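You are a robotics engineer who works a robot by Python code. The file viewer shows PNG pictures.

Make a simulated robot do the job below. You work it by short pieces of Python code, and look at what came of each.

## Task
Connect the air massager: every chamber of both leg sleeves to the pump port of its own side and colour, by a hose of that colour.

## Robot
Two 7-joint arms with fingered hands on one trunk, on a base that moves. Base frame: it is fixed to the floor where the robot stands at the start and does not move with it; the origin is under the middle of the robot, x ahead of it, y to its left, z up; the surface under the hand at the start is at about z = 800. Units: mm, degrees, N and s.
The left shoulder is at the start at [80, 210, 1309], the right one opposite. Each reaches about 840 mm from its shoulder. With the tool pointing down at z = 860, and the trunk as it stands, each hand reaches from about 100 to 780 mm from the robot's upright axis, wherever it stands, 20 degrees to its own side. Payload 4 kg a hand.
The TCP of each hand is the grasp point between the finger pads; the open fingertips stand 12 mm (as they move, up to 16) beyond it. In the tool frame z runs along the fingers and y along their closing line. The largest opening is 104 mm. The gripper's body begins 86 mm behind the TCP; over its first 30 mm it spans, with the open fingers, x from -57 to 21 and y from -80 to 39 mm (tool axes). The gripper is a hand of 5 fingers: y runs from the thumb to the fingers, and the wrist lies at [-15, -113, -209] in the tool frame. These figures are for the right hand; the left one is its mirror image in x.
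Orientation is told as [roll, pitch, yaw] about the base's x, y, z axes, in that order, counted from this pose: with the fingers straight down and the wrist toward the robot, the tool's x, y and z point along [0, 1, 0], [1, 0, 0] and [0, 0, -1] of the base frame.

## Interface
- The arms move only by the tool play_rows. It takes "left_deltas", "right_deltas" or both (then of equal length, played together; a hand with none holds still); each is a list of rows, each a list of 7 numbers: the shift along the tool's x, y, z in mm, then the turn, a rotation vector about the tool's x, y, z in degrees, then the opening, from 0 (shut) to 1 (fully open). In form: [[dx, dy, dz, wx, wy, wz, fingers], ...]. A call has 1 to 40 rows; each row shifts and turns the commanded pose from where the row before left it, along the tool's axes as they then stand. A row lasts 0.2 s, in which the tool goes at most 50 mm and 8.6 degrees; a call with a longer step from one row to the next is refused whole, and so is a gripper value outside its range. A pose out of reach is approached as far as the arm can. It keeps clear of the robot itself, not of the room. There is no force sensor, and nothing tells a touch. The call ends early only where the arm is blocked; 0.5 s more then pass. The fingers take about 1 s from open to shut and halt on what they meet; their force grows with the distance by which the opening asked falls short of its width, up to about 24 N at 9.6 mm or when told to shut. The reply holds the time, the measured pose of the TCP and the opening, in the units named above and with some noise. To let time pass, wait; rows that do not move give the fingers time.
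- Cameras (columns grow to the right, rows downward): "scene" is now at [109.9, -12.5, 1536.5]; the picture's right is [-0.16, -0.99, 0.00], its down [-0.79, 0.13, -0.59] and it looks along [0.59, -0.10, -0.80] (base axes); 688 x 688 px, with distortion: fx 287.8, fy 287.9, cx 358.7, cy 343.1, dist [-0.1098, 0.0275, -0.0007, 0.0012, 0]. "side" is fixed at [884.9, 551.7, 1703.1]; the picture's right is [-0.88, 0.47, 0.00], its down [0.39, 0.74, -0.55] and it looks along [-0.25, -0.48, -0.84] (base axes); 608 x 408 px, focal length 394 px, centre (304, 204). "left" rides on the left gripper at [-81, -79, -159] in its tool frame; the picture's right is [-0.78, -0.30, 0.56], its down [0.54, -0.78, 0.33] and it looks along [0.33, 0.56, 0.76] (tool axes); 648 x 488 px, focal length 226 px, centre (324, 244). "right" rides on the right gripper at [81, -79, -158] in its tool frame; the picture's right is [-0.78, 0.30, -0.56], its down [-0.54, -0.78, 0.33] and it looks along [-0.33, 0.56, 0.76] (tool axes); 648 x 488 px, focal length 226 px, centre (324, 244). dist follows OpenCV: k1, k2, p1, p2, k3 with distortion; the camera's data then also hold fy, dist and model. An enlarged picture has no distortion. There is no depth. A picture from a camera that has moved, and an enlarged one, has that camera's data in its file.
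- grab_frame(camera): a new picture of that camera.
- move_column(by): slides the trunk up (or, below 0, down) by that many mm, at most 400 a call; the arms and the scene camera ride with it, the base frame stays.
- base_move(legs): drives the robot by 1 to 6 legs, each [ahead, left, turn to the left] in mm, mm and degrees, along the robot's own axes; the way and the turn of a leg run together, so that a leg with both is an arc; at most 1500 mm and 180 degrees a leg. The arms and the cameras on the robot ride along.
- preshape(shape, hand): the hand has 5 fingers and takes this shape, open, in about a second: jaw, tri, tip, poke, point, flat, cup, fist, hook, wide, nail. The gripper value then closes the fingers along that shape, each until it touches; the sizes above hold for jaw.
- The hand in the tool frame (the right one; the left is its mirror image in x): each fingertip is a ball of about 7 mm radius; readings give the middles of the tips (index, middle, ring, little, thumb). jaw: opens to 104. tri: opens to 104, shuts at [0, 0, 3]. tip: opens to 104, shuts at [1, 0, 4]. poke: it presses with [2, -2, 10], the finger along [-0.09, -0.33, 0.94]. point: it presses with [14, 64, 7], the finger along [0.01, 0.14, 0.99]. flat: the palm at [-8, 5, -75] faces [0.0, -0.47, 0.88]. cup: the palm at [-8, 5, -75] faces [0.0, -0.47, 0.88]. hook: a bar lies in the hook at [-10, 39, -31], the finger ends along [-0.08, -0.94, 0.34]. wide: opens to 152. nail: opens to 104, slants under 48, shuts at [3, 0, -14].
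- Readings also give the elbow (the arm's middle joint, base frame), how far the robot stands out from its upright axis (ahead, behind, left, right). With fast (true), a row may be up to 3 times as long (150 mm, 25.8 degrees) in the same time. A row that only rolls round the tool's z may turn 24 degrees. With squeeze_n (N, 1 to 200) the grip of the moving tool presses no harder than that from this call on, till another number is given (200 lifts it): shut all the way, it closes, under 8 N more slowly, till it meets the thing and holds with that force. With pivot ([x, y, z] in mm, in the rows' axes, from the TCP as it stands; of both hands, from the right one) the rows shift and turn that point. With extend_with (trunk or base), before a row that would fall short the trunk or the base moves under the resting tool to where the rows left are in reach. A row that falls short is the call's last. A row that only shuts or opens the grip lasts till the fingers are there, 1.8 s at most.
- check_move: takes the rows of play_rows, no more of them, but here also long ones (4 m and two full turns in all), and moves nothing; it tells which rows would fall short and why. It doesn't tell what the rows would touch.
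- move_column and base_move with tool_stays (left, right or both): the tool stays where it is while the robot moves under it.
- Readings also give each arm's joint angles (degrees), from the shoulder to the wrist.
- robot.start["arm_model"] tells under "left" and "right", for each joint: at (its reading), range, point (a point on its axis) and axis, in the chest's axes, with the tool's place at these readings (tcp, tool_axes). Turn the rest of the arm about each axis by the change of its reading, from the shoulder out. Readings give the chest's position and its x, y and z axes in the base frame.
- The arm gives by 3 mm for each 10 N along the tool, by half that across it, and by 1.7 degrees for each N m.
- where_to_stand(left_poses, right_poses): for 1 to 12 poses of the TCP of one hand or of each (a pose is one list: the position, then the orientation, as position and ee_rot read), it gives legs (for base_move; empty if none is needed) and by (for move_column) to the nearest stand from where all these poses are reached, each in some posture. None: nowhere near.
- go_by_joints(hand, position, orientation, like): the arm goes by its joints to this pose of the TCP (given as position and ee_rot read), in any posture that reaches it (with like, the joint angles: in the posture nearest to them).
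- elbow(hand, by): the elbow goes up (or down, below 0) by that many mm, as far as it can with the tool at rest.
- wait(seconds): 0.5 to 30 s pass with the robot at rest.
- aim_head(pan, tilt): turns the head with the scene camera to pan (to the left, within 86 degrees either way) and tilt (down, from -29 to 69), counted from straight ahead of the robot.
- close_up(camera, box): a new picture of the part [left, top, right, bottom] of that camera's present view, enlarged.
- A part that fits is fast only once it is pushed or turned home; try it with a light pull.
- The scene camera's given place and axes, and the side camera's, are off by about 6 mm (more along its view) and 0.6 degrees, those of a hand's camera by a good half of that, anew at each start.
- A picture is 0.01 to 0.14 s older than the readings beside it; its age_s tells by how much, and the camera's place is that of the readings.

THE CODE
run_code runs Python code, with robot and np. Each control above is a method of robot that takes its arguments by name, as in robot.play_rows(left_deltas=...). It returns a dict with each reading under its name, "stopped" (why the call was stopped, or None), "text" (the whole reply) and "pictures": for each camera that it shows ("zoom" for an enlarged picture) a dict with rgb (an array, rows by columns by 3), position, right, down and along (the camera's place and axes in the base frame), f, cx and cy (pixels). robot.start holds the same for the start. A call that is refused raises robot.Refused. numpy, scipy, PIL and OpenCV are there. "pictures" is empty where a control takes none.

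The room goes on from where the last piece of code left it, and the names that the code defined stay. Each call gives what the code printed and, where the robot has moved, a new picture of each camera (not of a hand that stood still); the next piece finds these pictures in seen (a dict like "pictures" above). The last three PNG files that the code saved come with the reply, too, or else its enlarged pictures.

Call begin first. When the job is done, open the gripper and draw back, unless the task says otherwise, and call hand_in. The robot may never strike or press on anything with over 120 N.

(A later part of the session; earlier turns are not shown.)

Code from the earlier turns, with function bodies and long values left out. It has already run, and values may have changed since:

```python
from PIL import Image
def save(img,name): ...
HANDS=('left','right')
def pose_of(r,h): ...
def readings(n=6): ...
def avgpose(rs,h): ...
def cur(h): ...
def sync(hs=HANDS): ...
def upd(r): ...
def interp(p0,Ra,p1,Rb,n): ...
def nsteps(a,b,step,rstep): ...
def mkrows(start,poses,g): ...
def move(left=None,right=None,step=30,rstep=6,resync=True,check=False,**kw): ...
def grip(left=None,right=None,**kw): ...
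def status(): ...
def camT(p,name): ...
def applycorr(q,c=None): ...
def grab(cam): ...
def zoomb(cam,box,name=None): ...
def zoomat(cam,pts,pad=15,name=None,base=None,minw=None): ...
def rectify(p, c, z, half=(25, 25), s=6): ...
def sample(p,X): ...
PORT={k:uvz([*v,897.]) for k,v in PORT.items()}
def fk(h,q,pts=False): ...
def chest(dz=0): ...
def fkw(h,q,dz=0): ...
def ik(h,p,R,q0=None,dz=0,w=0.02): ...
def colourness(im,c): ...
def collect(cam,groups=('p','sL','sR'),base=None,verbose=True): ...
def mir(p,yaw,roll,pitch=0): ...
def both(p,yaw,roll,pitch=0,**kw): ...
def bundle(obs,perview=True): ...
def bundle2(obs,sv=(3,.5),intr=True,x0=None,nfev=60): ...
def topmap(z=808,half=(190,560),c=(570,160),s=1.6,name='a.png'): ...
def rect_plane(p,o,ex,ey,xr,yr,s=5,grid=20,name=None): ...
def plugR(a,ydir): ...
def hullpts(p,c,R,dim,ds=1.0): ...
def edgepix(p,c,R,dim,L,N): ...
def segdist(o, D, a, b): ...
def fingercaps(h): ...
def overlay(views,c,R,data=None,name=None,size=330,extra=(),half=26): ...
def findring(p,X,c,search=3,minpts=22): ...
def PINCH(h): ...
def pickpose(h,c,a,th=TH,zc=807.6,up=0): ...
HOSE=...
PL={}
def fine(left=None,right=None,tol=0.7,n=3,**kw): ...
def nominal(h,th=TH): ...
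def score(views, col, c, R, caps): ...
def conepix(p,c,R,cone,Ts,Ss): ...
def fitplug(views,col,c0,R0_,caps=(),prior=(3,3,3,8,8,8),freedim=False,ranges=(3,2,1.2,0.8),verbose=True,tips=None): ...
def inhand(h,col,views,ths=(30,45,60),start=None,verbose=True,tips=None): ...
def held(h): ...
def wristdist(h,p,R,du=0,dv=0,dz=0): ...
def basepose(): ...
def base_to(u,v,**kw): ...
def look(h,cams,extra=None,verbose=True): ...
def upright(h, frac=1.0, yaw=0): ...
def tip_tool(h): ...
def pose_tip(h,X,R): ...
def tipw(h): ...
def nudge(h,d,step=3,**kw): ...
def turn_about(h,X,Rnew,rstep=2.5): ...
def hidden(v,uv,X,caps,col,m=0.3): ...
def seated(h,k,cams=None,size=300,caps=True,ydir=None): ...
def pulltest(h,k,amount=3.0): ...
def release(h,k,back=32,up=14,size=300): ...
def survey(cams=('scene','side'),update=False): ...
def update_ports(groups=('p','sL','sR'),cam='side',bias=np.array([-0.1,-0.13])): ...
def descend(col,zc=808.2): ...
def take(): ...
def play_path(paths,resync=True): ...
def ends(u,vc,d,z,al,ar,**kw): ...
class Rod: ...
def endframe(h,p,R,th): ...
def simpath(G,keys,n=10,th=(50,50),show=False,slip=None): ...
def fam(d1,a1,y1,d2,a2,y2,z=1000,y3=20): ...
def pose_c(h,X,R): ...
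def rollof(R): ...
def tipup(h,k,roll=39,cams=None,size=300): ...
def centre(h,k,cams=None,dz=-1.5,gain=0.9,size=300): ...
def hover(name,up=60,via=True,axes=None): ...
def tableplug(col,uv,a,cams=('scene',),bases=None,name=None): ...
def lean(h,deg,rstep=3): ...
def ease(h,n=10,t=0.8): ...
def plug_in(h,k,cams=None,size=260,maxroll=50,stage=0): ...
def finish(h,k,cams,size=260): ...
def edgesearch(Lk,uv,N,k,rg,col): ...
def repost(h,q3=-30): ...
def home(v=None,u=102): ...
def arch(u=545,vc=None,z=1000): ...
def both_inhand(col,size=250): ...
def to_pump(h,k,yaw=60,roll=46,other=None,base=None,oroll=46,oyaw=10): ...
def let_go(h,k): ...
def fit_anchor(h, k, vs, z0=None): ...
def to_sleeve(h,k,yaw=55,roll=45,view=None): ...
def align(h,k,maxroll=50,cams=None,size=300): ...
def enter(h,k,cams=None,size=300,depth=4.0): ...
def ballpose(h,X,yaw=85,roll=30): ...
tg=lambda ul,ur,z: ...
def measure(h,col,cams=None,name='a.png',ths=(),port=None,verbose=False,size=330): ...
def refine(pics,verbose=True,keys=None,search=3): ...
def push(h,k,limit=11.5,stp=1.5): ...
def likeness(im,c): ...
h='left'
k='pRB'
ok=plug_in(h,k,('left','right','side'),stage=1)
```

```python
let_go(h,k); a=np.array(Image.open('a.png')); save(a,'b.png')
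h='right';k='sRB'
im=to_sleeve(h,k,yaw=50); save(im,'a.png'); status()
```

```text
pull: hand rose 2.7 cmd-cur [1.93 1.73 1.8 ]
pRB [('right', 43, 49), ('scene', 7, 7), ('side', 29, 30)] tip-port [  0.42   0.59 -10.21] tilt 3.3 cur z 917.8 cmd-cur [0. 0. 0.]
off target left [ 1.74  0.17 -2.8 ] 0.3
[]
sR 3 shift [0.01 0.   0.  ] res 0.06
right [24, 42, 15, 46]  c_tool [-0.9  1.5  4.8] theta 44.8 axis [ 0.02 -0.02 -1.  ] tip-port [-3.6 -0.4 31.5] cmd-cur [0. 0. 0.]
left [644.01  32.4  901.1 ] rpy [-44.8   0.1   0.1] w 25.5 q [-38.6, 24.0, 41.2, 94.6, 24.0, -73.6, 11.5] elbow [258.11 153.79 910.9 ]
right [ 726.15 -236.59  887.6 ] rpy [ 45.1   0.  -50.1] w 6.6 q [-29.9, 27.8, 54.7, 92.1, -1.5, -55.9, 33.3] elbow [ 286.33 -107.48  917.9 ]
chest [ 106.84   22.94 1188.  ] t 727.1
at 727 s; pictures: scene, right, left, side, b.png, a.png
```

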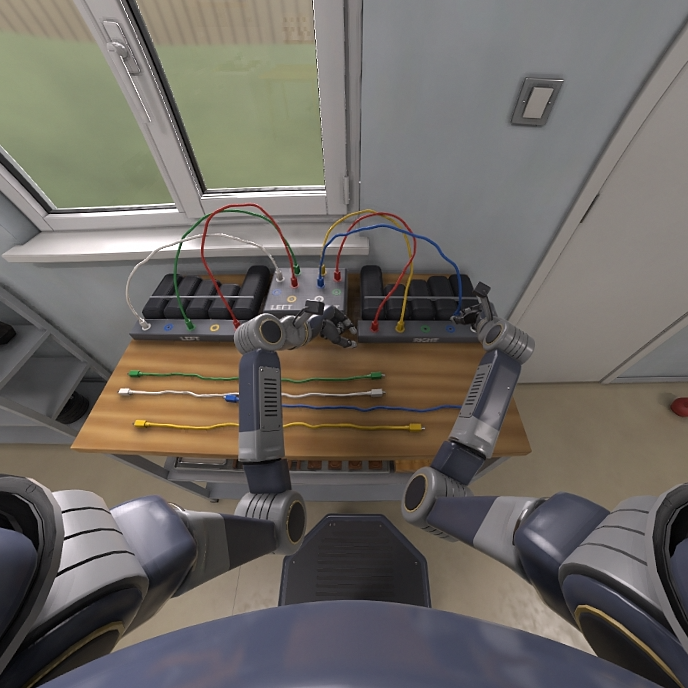

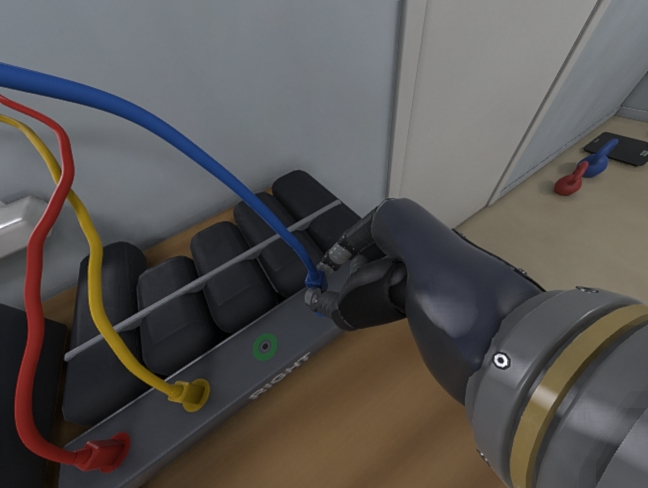

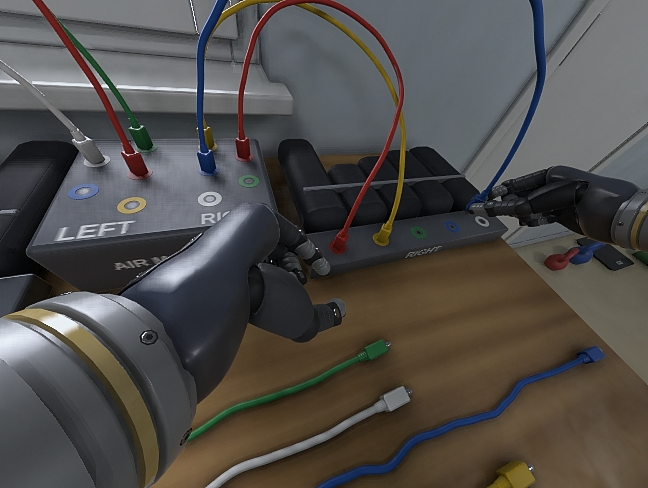

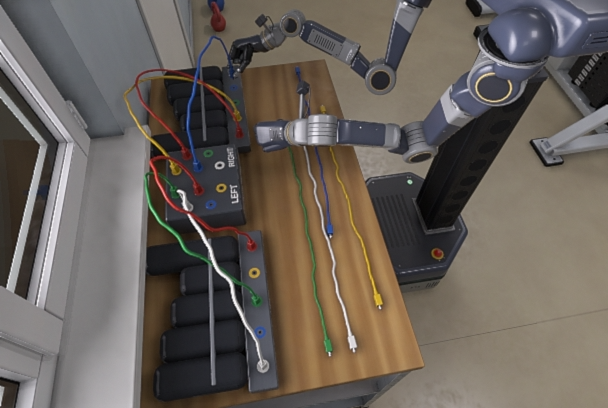

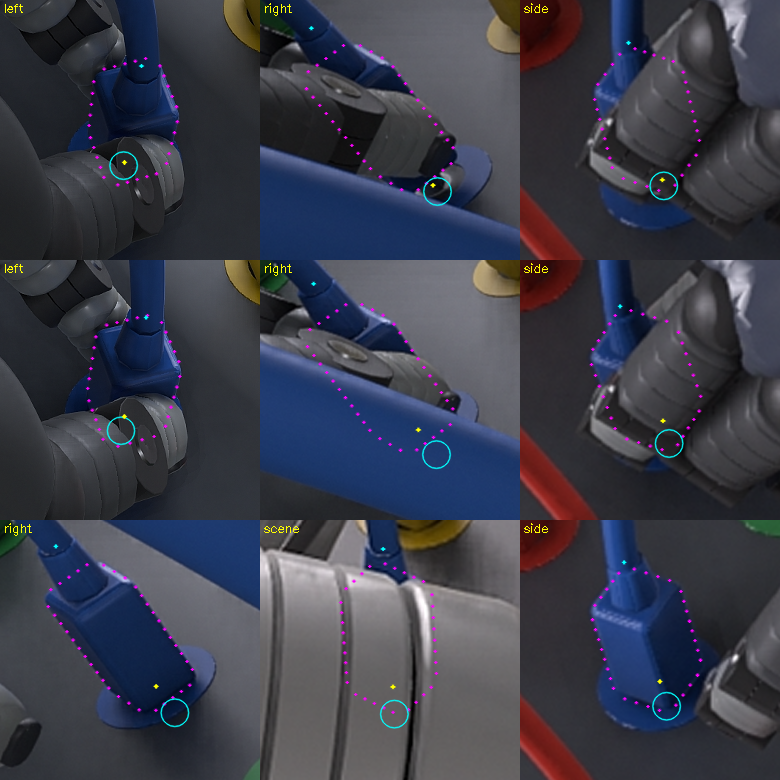

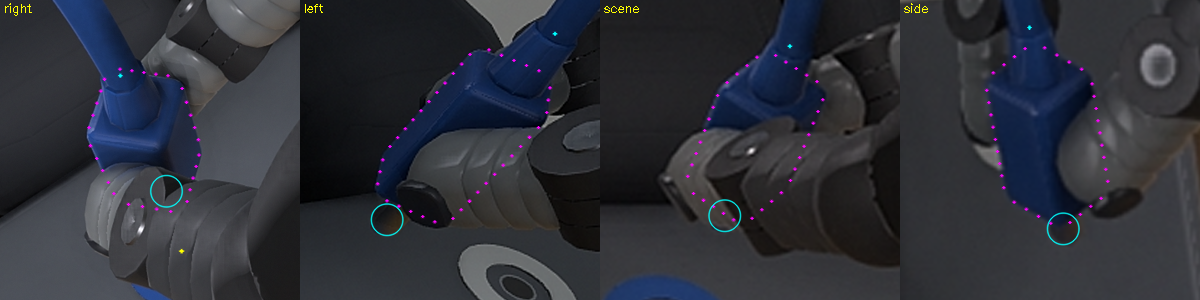

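```python
ok=plug_in(h,k); print(ok)
if ok: let_go(h,k)
```

```text
hand [ 45.2    1.59 -50.1 ]
right [23, 38, 10, 49]  c_tool [-1.5  2.1  4.5] theta 44.4 axis [-0.02  0.   -1.  ] tip-port [-0.9  0.5  8.7] cmd-cur [0. 0. 0.]
right [23, 42, 11, 42]  c_tool [-0.9  1.7  4. ] theta 44.5 axis [-0.02  0.01 -1.  ] tip-port [-0.1 -0.3  3.8] cmd-cur [-0.3  1.  -0.2]
right [21, 23, 12, 36]  c_tool [-1.2  4.1  4.8] theta 45.1 axis [-0.11  0.13 -0.99] tip-port [-0.4  0.7 -3.4] cmd-cur [-0.1  1.3 -4.4]
right [19, 29, 17, 37]  c_tool [-0.7  3.6  4.5] theta 45.0 axis [-0.06  0.08 -0.99] tip-port [-0.2  0.4 -3.6] cmd-cur [-1.7  3.5 -3.8]
right [10, 33, 9, 34]  c_tool [-1.7  1.7  4.3] theta 47.7 axis [ 0.07 -0.   -1.  ] tip-port [-0.2  0.6 -3.5] cmd-cur [-1.8  3.9 -4.5]
right [15, 27, 12, 34]  c_tool [-1.5  2.4  4.6] theta 44.8 axis [ 0. -0. -1.] tip-port [-0.3  0.8 -4.5] cmd-cur [-1.1  3.4 -3.6]
right [9, 23, 8, 33]  c_tool [-2.   2.3  4.2] theta 46.8 axis [-0.02 -0.05 -1.  ] tip-port [-0.2  0.5 -4.5] cmd-cur [-2.2  2.2 -3.6]
need 5.5 e0 -3.6 [(0.3, -4.8), (0.9, -5.7), (0.7, -7.4), (1.2, -8.4), (3.1, -8.0), (3.2, -9.4), (3.5, -10.6), (8.1, -7.5), (8.3, -8.8), (8.5, -10.1), (8.5, -11.6)]
sRB [('right', 10, 14), ('left', 22, 26), ('scene', 17, 19), ('side', 26, 27)] tip-port [ -0.94   0.63 -10.44] tilt 2.3 cur z 843.6 cmd-cur [ -1.23   2.51 -11.65]
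True
pull: hand rose 2.1 cmd-cur [1.34 0.74 2.4 ]
sRB [('left', 18, 34), ('scene', 8, 10), ('side', 35, 38)] tip-port [-2.92  4.2  -9.21] tilt 1.5 cur z 860.1 cmd-cur [0. 0. 0.]
at 749 s; pictures: scene, right, side, a.png
```

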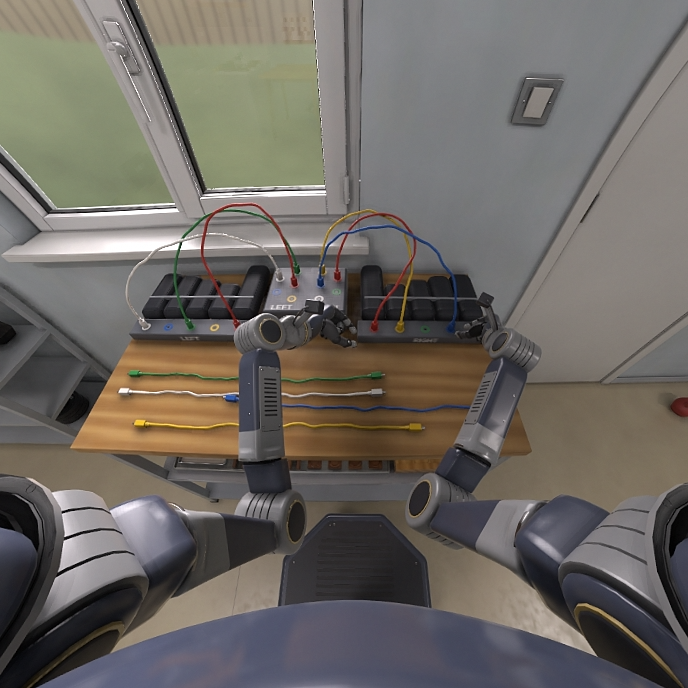

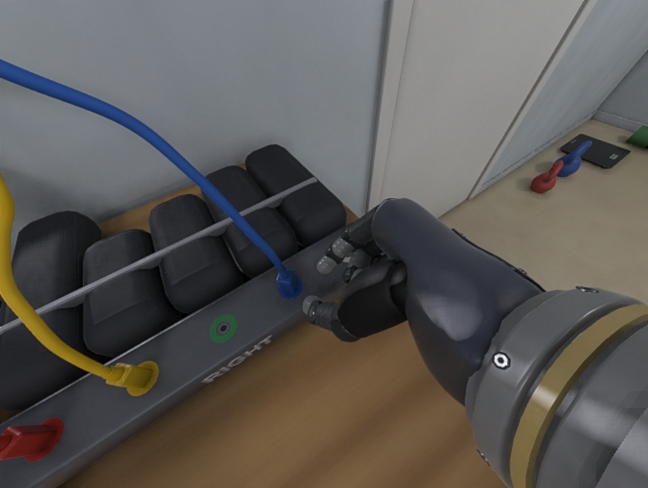

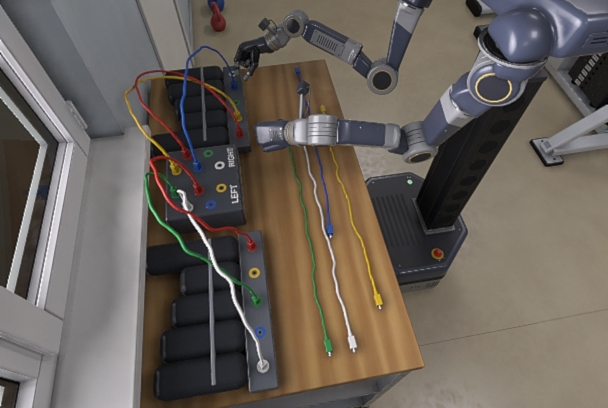

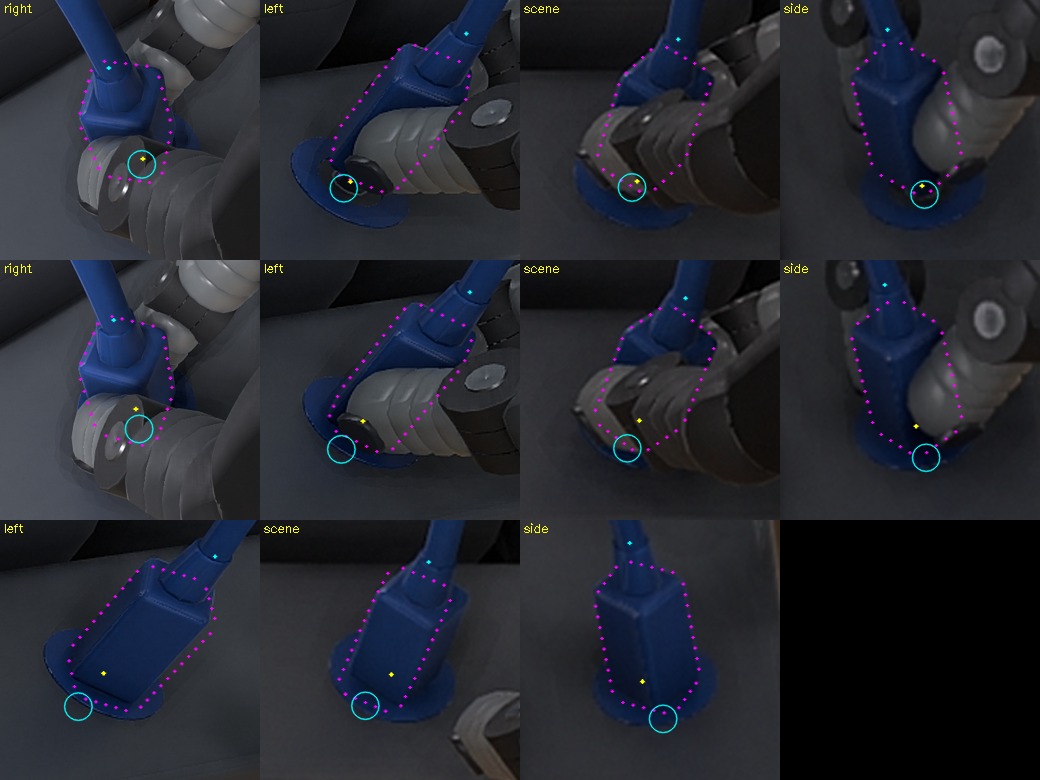

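```python
home(290); status(); topmap()
```

```text
off target right [ 0.98 -2.97 -1.2 ] 0.5
[]
base [100.7 291.2   0.5]
left [572.85 552.04 937.9 ] rpy [-10.4  -0.1   0.3] w 25.5 q [46.0, 28.8, -31.9, 112.4, 30.9, -97.8, 6.0] elbow [259.07 605.49 914.9 ]
right [580.24  30.92 939.7 ] rpy [10.2 -0.2  0.6] w 24.8 q [47.8, 29.8, -32.9, 111.5, 32.2, -97.5, 5.5] elbow [261.95 -23.4  916.6 ]
chest [ 102.3   290.64 1187.3 ] t 764.2
at 764 s; pictures: scene, right, left, side, a.png
```

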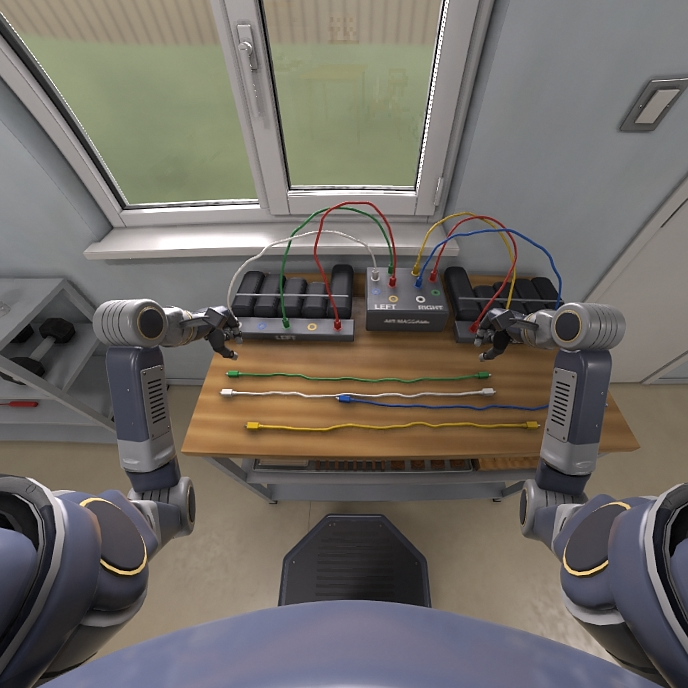

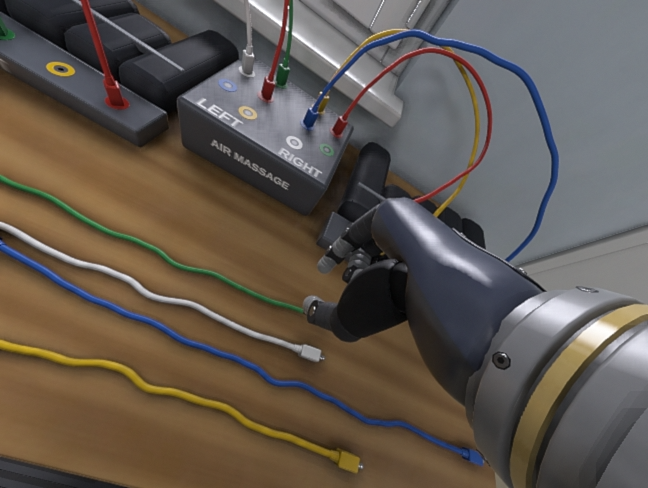

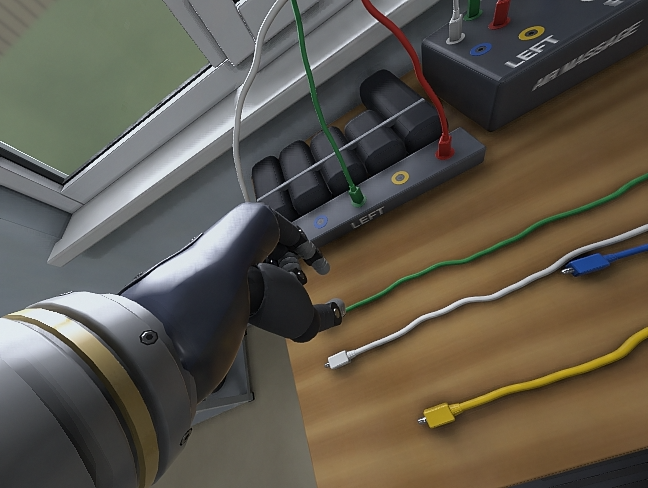

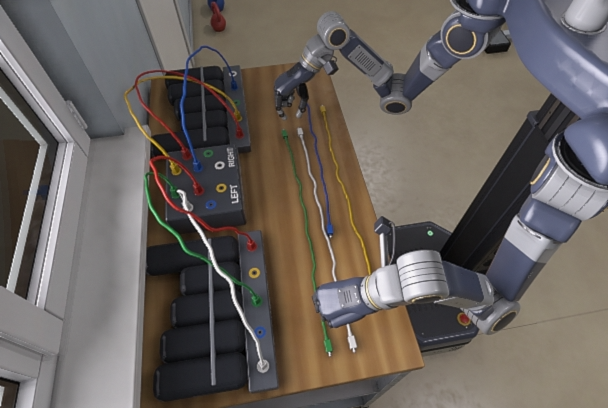

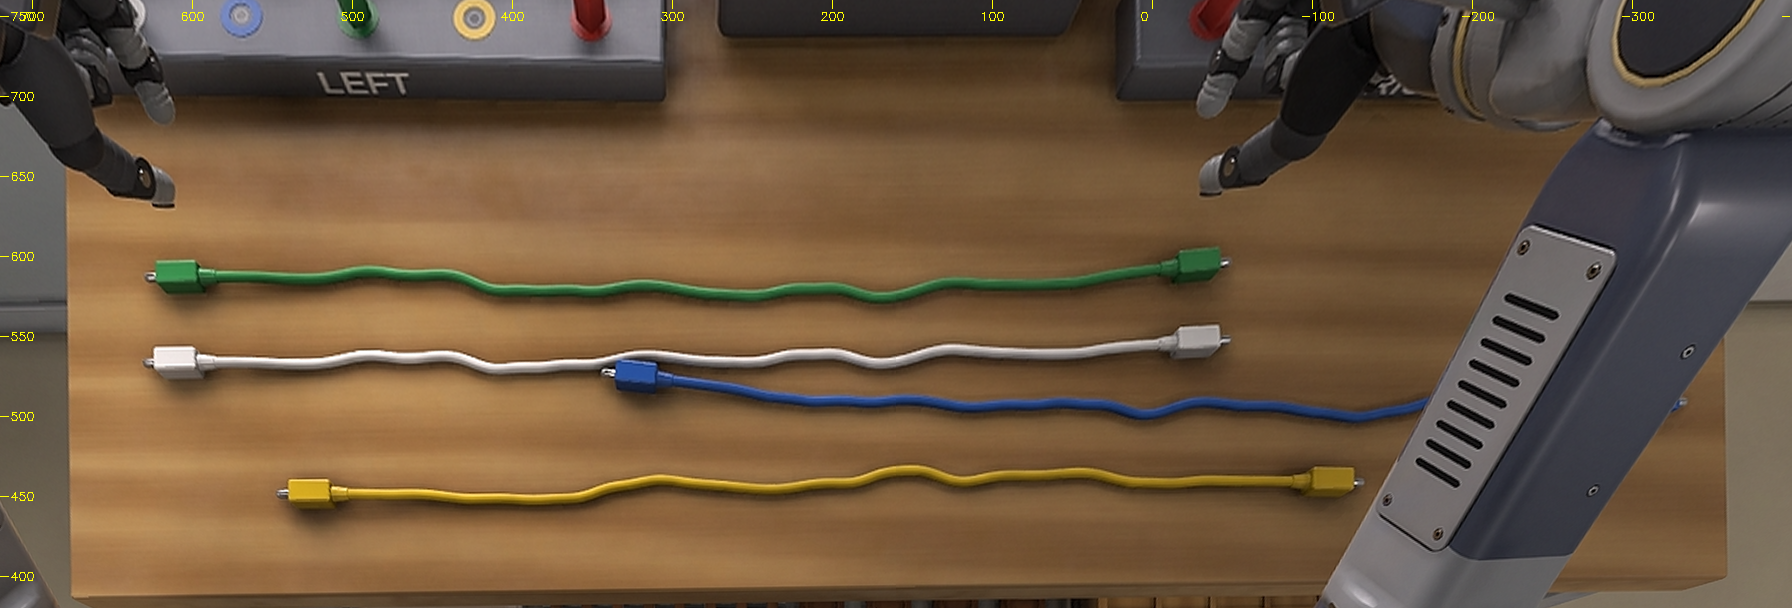

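```python
HOSE['GA']=((588,609),(595,-30))
im=hover('GA'); grip(left=.18,right=.18); im2=descend('G'); save(im2,'a.png'); print({h:PL[h][0].round(1) for h in HANDS})
```

```text
off target left [1.46 0.31 3.8 ] 0.3
[]
off target left [-1.84 -1.5  -4.49] 0.5
[]
plug G [587.01 609.22 805.09] [-0.02  1.    0.  ] [('left', 56, 58)]
plug G [597.4  -28.01 805.41] [ 0.11 -0.99 -0.01] [('right', 53, 54)]
plug G [588.99 609.44 805.07] [-0.02  1.    0.01] [('left', 50, 50)]
plug G [596.35 -28.24 806.6 ] [ 0.12 -0.99  0.01] [('right', 48, 48)]
{'left': array([ 1.3,  0.2, -0.4]), 'right': array([ 0.2, -0.4, -0.4])}
{'left': array([589. , 609.4, 805.1]), 'right': array([596.3, -28.2, 806.6])}
at 773 s; pictures: scene, right, left, side, a.png
```

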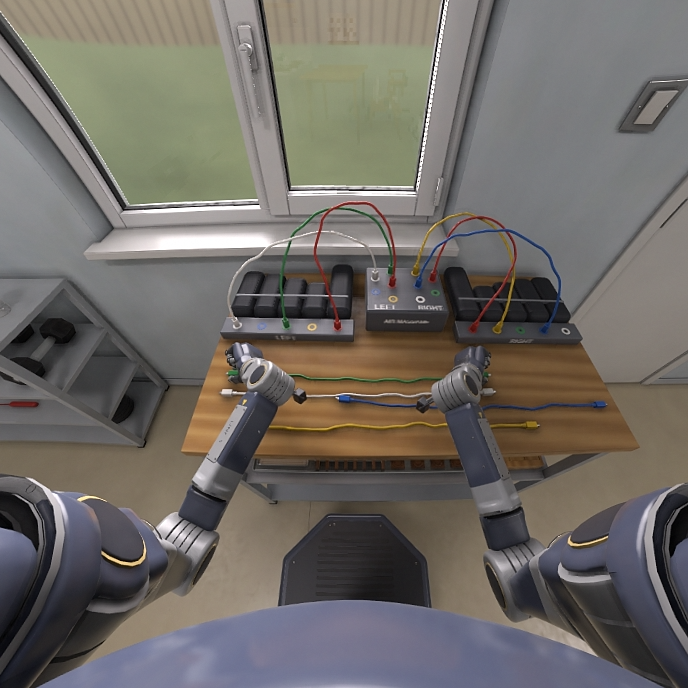

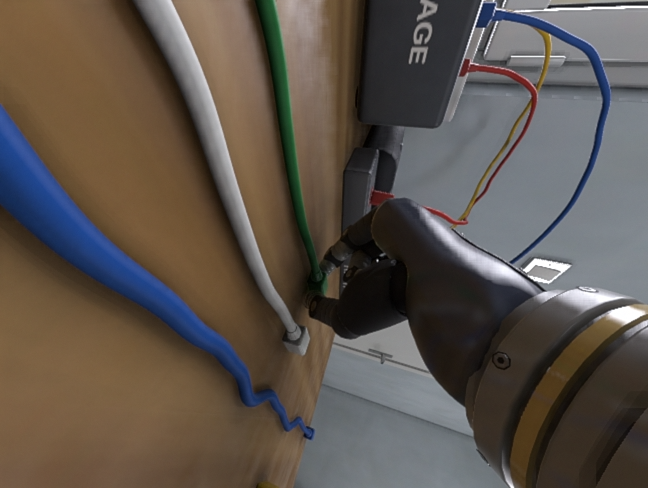

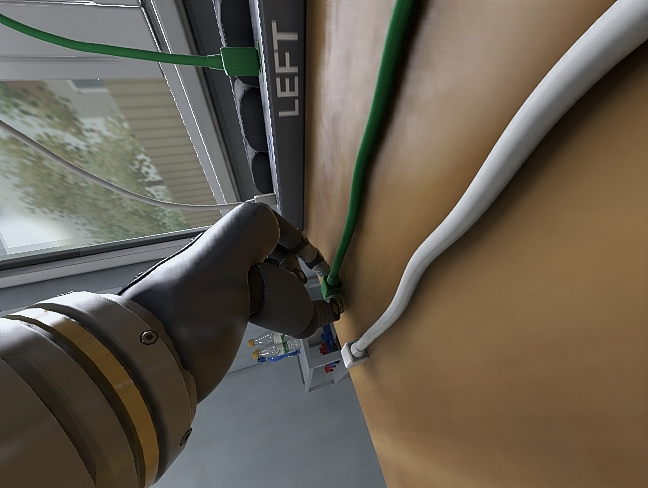

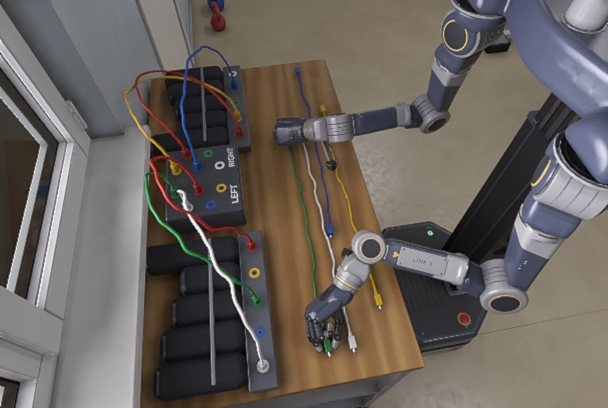

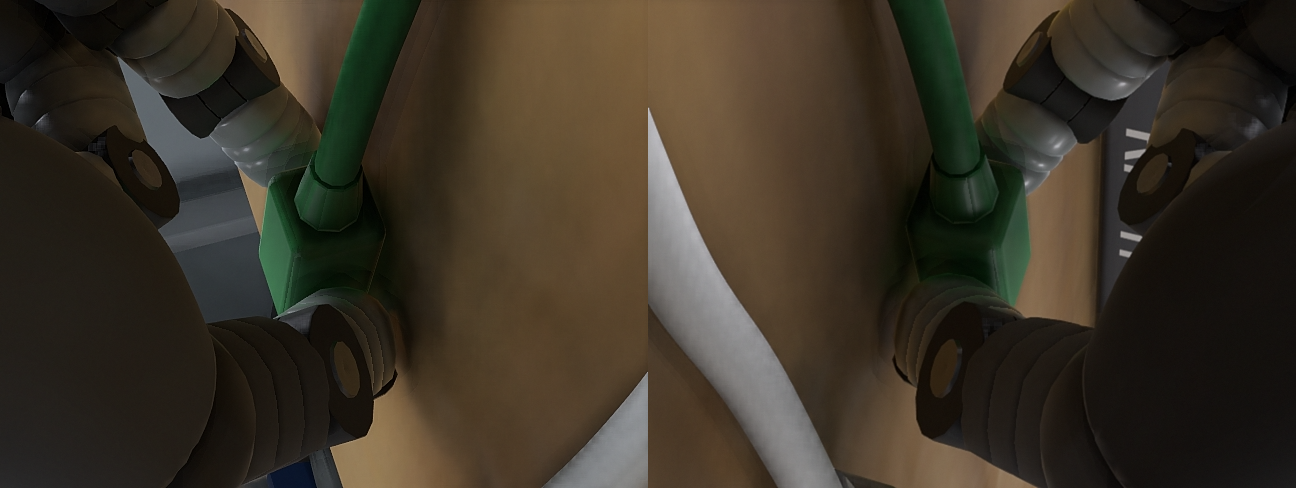

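```python
im=take(); save(im,'b.png'); both_inhand('G')
```

```text
left 6.0 [-0.9, 10.6, 5.2] [-0.5, -12.9, 3.1]
right 11.0 [1.2, 11.7, 3.9] [-0.2, -12.5, 3.2]
left [('left', 24, 24), ('scene', 22, 31), ('side', 31, 33)] c_tool [-2.2  -2.66  1.36] theta 47.3 a_y -0.2 axis [-0.02  1.    0.05] tip [586.82 627.57 820.19]
right [('right', 21, 23), ('scene', 23, 24), ('side', 0, 0)] c_tool [-0.09 -0.86  7.63] theta 44.2 a_y -4.1 axis [ 0.04 -0.99  0.1 ] tip [598.91 -50.24 818.84]
at 776 s; pictures: scene, right, left, side, b.png
```

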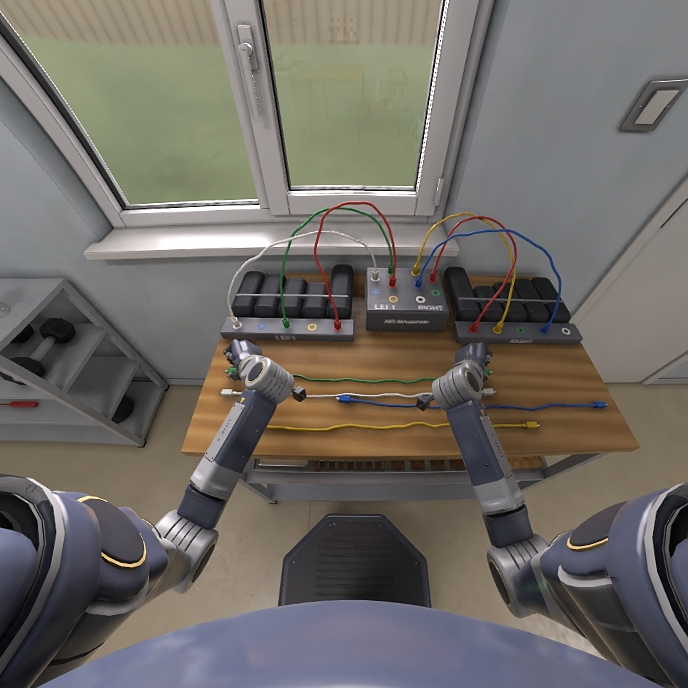

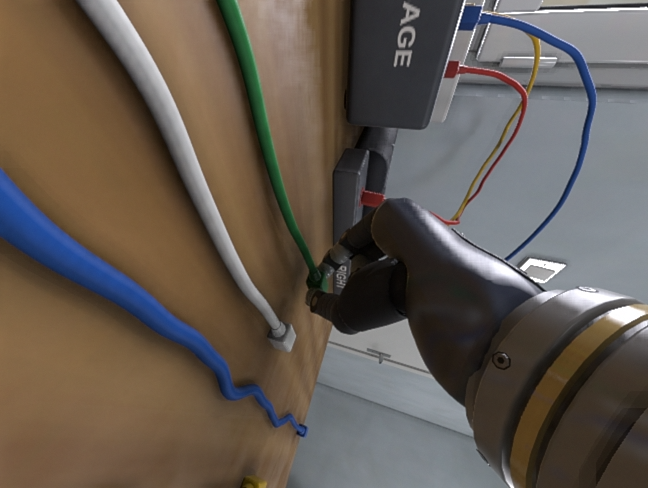

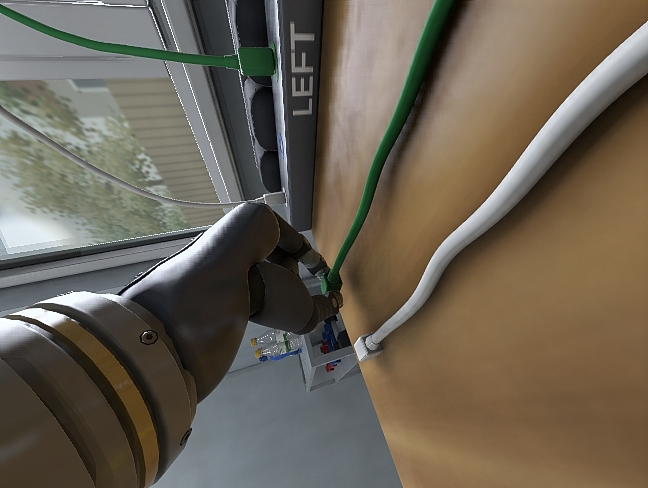

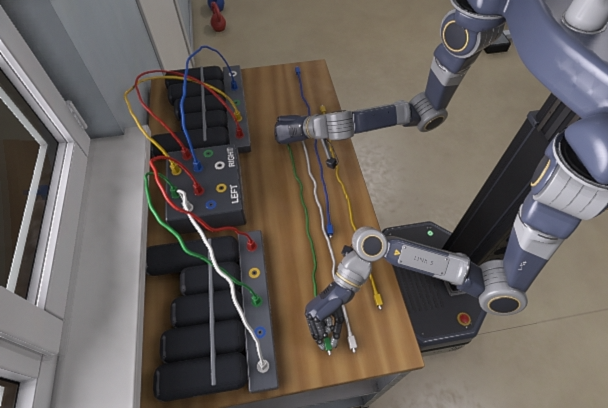

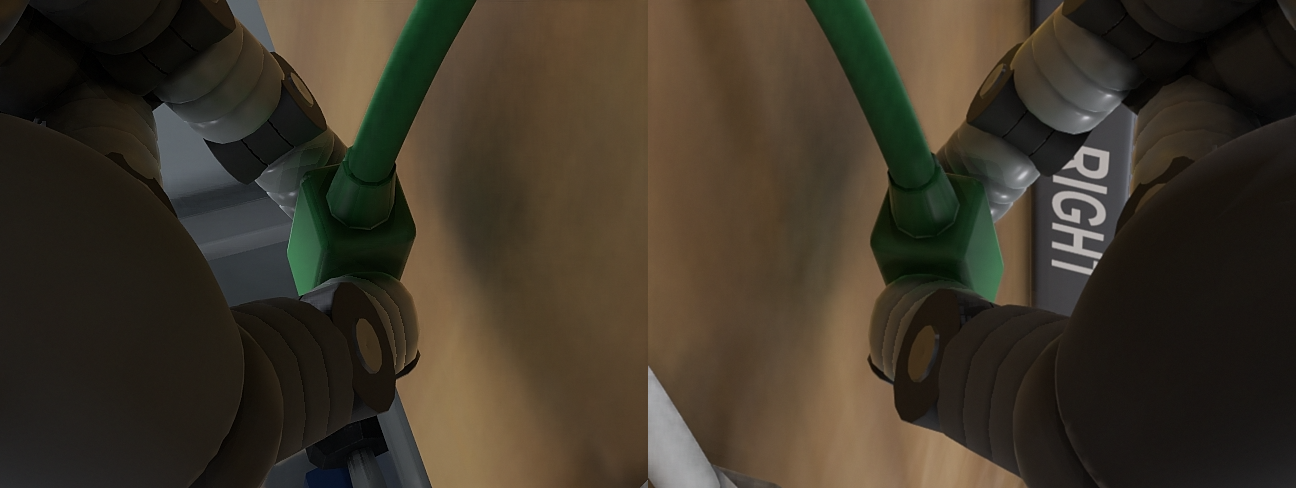

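```python
print(arch()); both_inhand('G')
```

```text
off target left [-3.03 -0.61  1.7 ] 0.4
[]
True
left [('left', 15, 18), ('scene', 36, 37), ('side', 16, 16)] c_tool [-2.5  -0.61  1.9 ] theta 47.3 a_y -4.2 axis [-0.03 -0.13 -0.99] tip [547.71 439.31 977.96]
right [('right', 6, 15), ('scene', 32, 33), ('side', 37, 42)] c_tool [ 0.66 -0.36  4.64] theta 42.8 a_y -0.4 axis [ 0.01  0.04 -1.  ] tip [547.5  141.73 973.8 ]
at 785 s; pictures: scene, right, left, side, 2449_zoom.png, 2451_zoom.png, 2452_zoom.png
```

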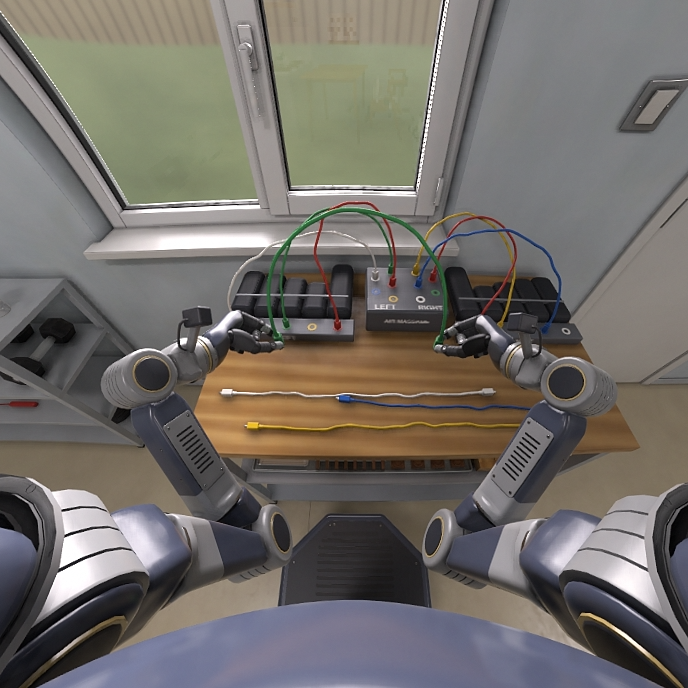

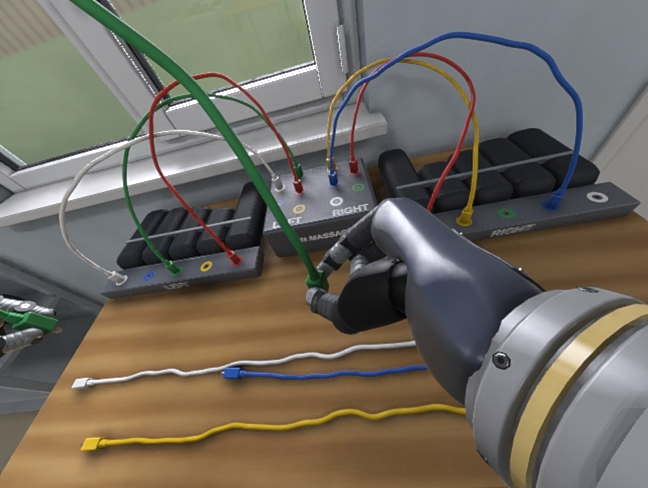

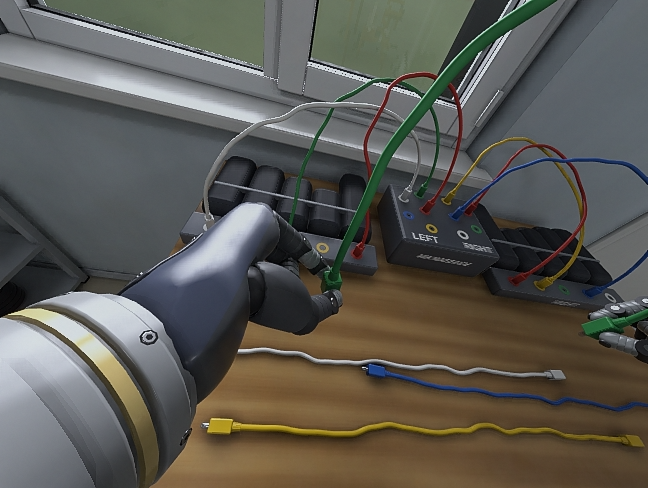

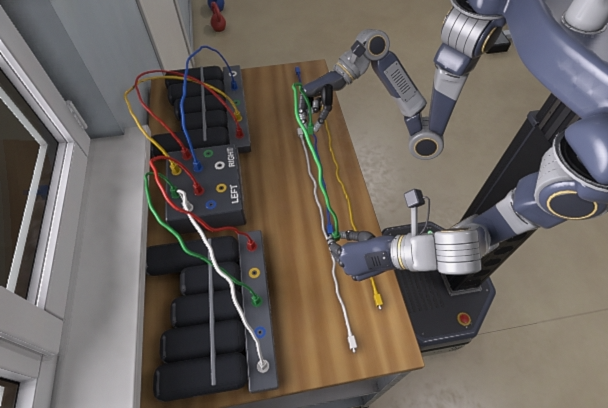

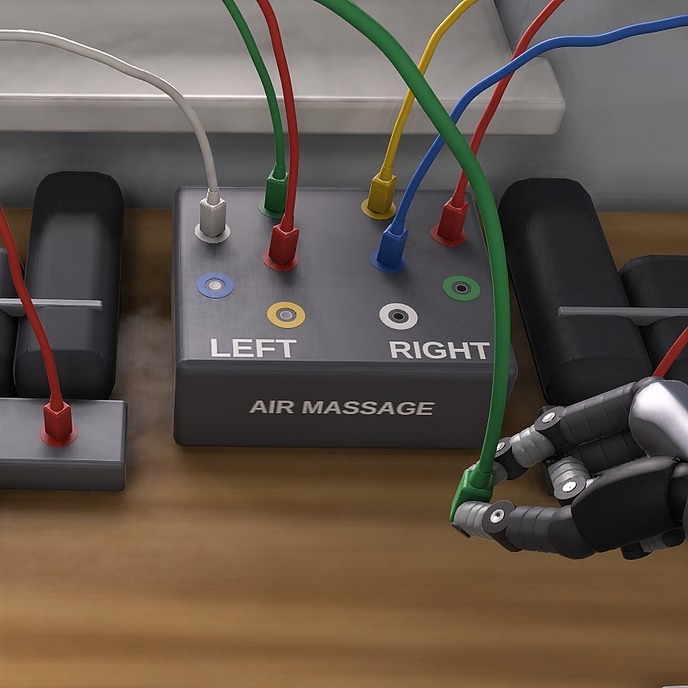

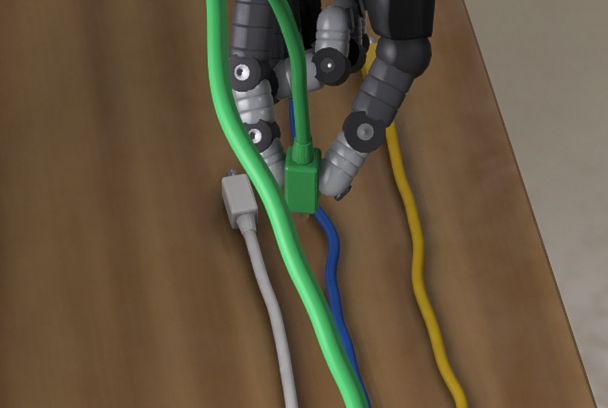

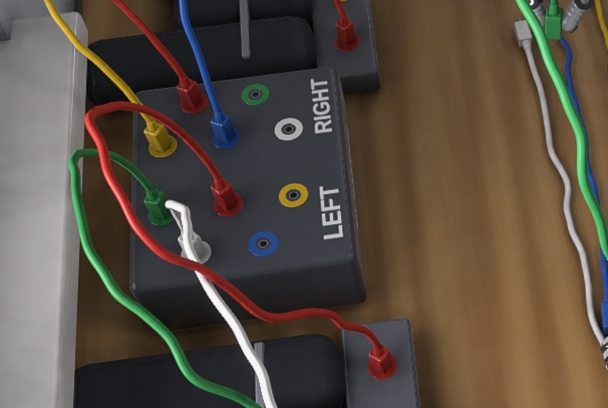

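```python
h='left';k='pRG'
im=to_pump(h,k,other=[650,-150,945]); save(im,'a.png'); status()
```

```text
base [102.2 -26.5   0.2]
p 8 shift [-0.05  0.02 -0.  ] res 0.07
off target left [ 2.93 -1.34 -2.97] 0.2
[]
left [16, 21, 0, 19]  c_tool [-2.1 -1.8  4.5] theta 45.4 axis [-0.   -0.05 -1.  ] tip-port [-5.9 -6.3 42.4] cmd-cur [0. 0. 0.]
left [806.11  77.81 951.7 ] rpy [-46.    0.2  60.1] w 5.1 q [-41.0, 47.3, 42.3, 73.4, -45.9, -54.5, 76.4] elbow [330.62  40.97 974.9 ]
right [ 650.65 -150.82  944.9 ] rpy [ 46.2  -0.2 -10. ] w 11.0 q [-26.9, 28.0, 47.3, 101.6, 24.5, -86.0, 9.1] elbow [ 290.31 -161.81  915.1 ]
chest [ 102.87  -24.72 1186.9 ] t 792.4
at 793 s; pictures: scene, right, left, side, a.png
```

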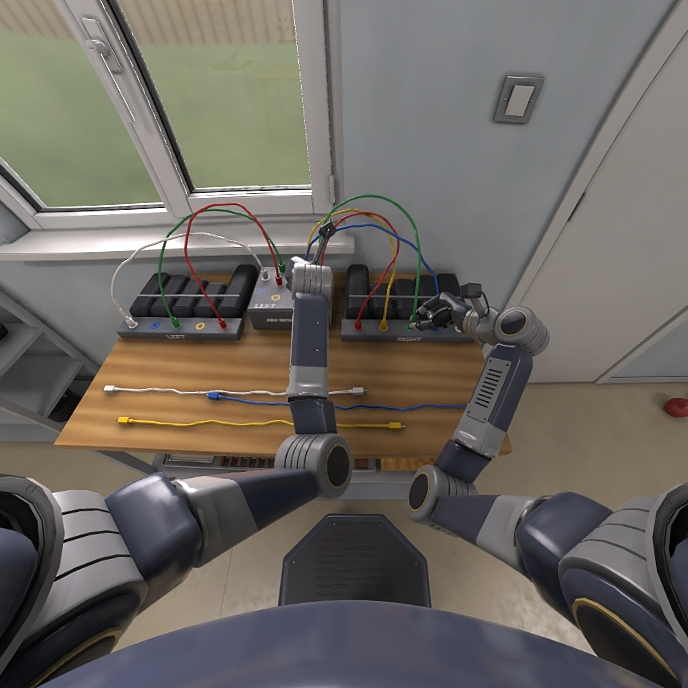

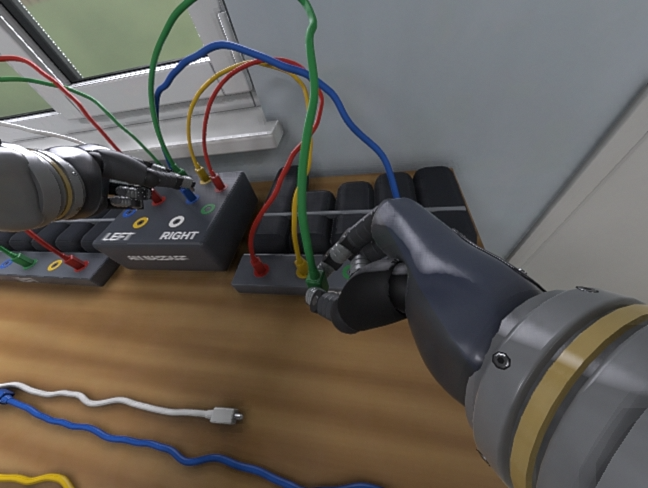

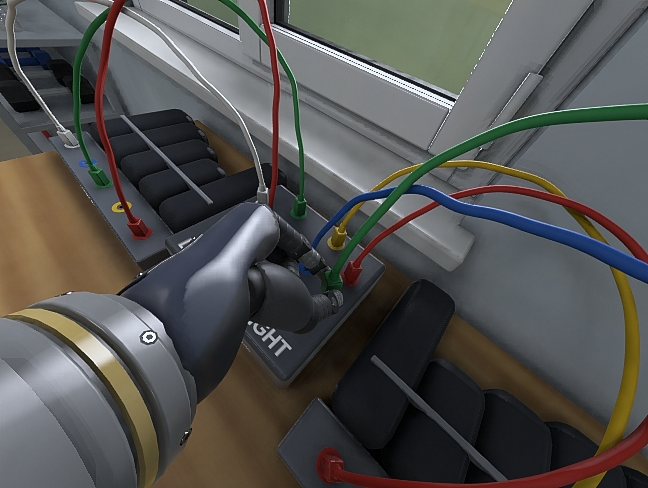

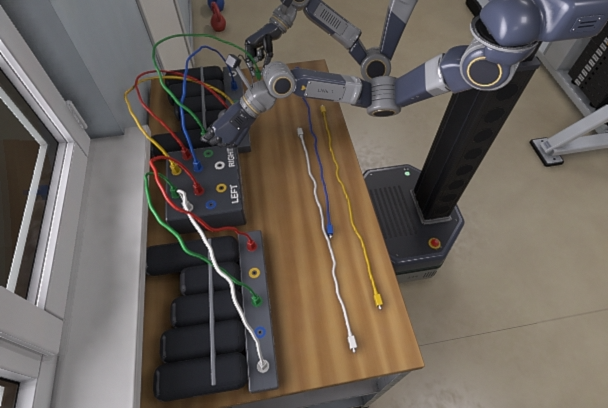

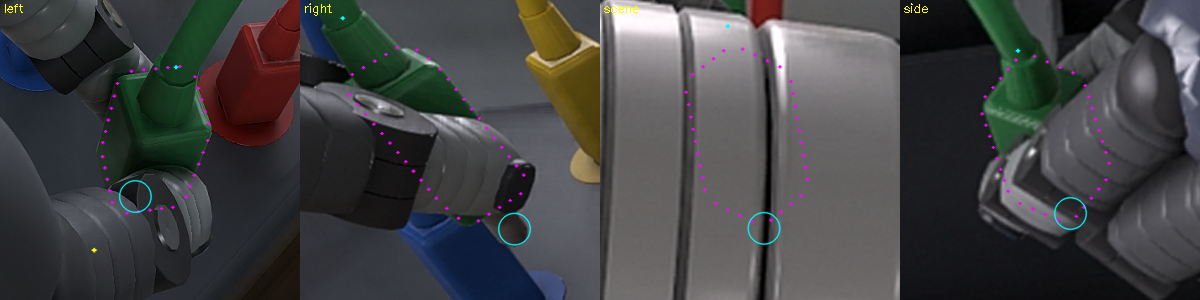

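```python
ok=plug_in(h,k,('left','right','side')); print(ok)
```

```text
hand [-44.61  -2.31  60.07]
off target left [-1.56 -1.28  2.22] 0.3
[]
left [14, 22, 15]  c_tool [-1.2  0.4  4.7] theta 44.9 axis [-0.01  0.   -1.  ] tip-port [-1.   1.  10.5] cmd-cur [0. 0. 0.]
left [24, 22, 15]  c_tool [-2.7 -1.1  5.1] theta 44.7 axis [-0.01  0.   -1.  ] tip-port [-0.1  2.   3.7] cmd-cur [ 0.2 -3.8 -0.1]
left [20, 22, 18]  c_tool [-2.8 -0.4  4.4] theta 45.6 axis [ 0.02  0.02 -1.  ] tip-port [0.  0.7 3. ] cmd-cur [ 0.6 -2.4  0.3]
anchored [('left', 18, 19), ('right', 24, 27), ('side', 12, 21)] tip-port [-0.04 -0.04 -4.35] axis [-0.01 -0.01 -1.  ]
left [15, 22, 14] (anchored) c_tool [-3.7 -0.8  3. ] theta 44.8 axis [-0.01 -0.01 -1.  ] tip-port [-0.  -0.  -4.3] cmd-cur [-0.4 -2.9 -3.4]
anchored [('left', 12, 16), ('right', 18, 24), ('side', 14, 16)] tip-port [-0.01 -0.02 -4.4 ] axis [-0.01  0.   -1.  ]
left [16, 18, 11] (anchored) c_tool [-3.9 -0.8  2.6] theta 49.2 axis [-0.01  0.   -1.  ] tip-port [-0.  -0.  -4.4] cmd-cur [-0.6 -2.8 -2.9]
need 5.6 e0 -2.9 [(-0.1, -4.5), (0.4, -5.5), (1.8, -5.6), (2.2, -6.7), (4.8, -5.6), (5.1, -6.8), (5.3, -8.1), (6.0, -8.9), (6.2, -10.2), (6.4, -11.5)]
pRG [('left', 13, 17), ('right', 17, 25), ('side', 15, 15)] tip-port [-0.77 -0.81 -8.93] tilt 2.1 cur z 896.4 cmd-cur [  0.56  -1.44 -11.55]
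False
at 812 s; pictures: scene, left, side, a.png
```

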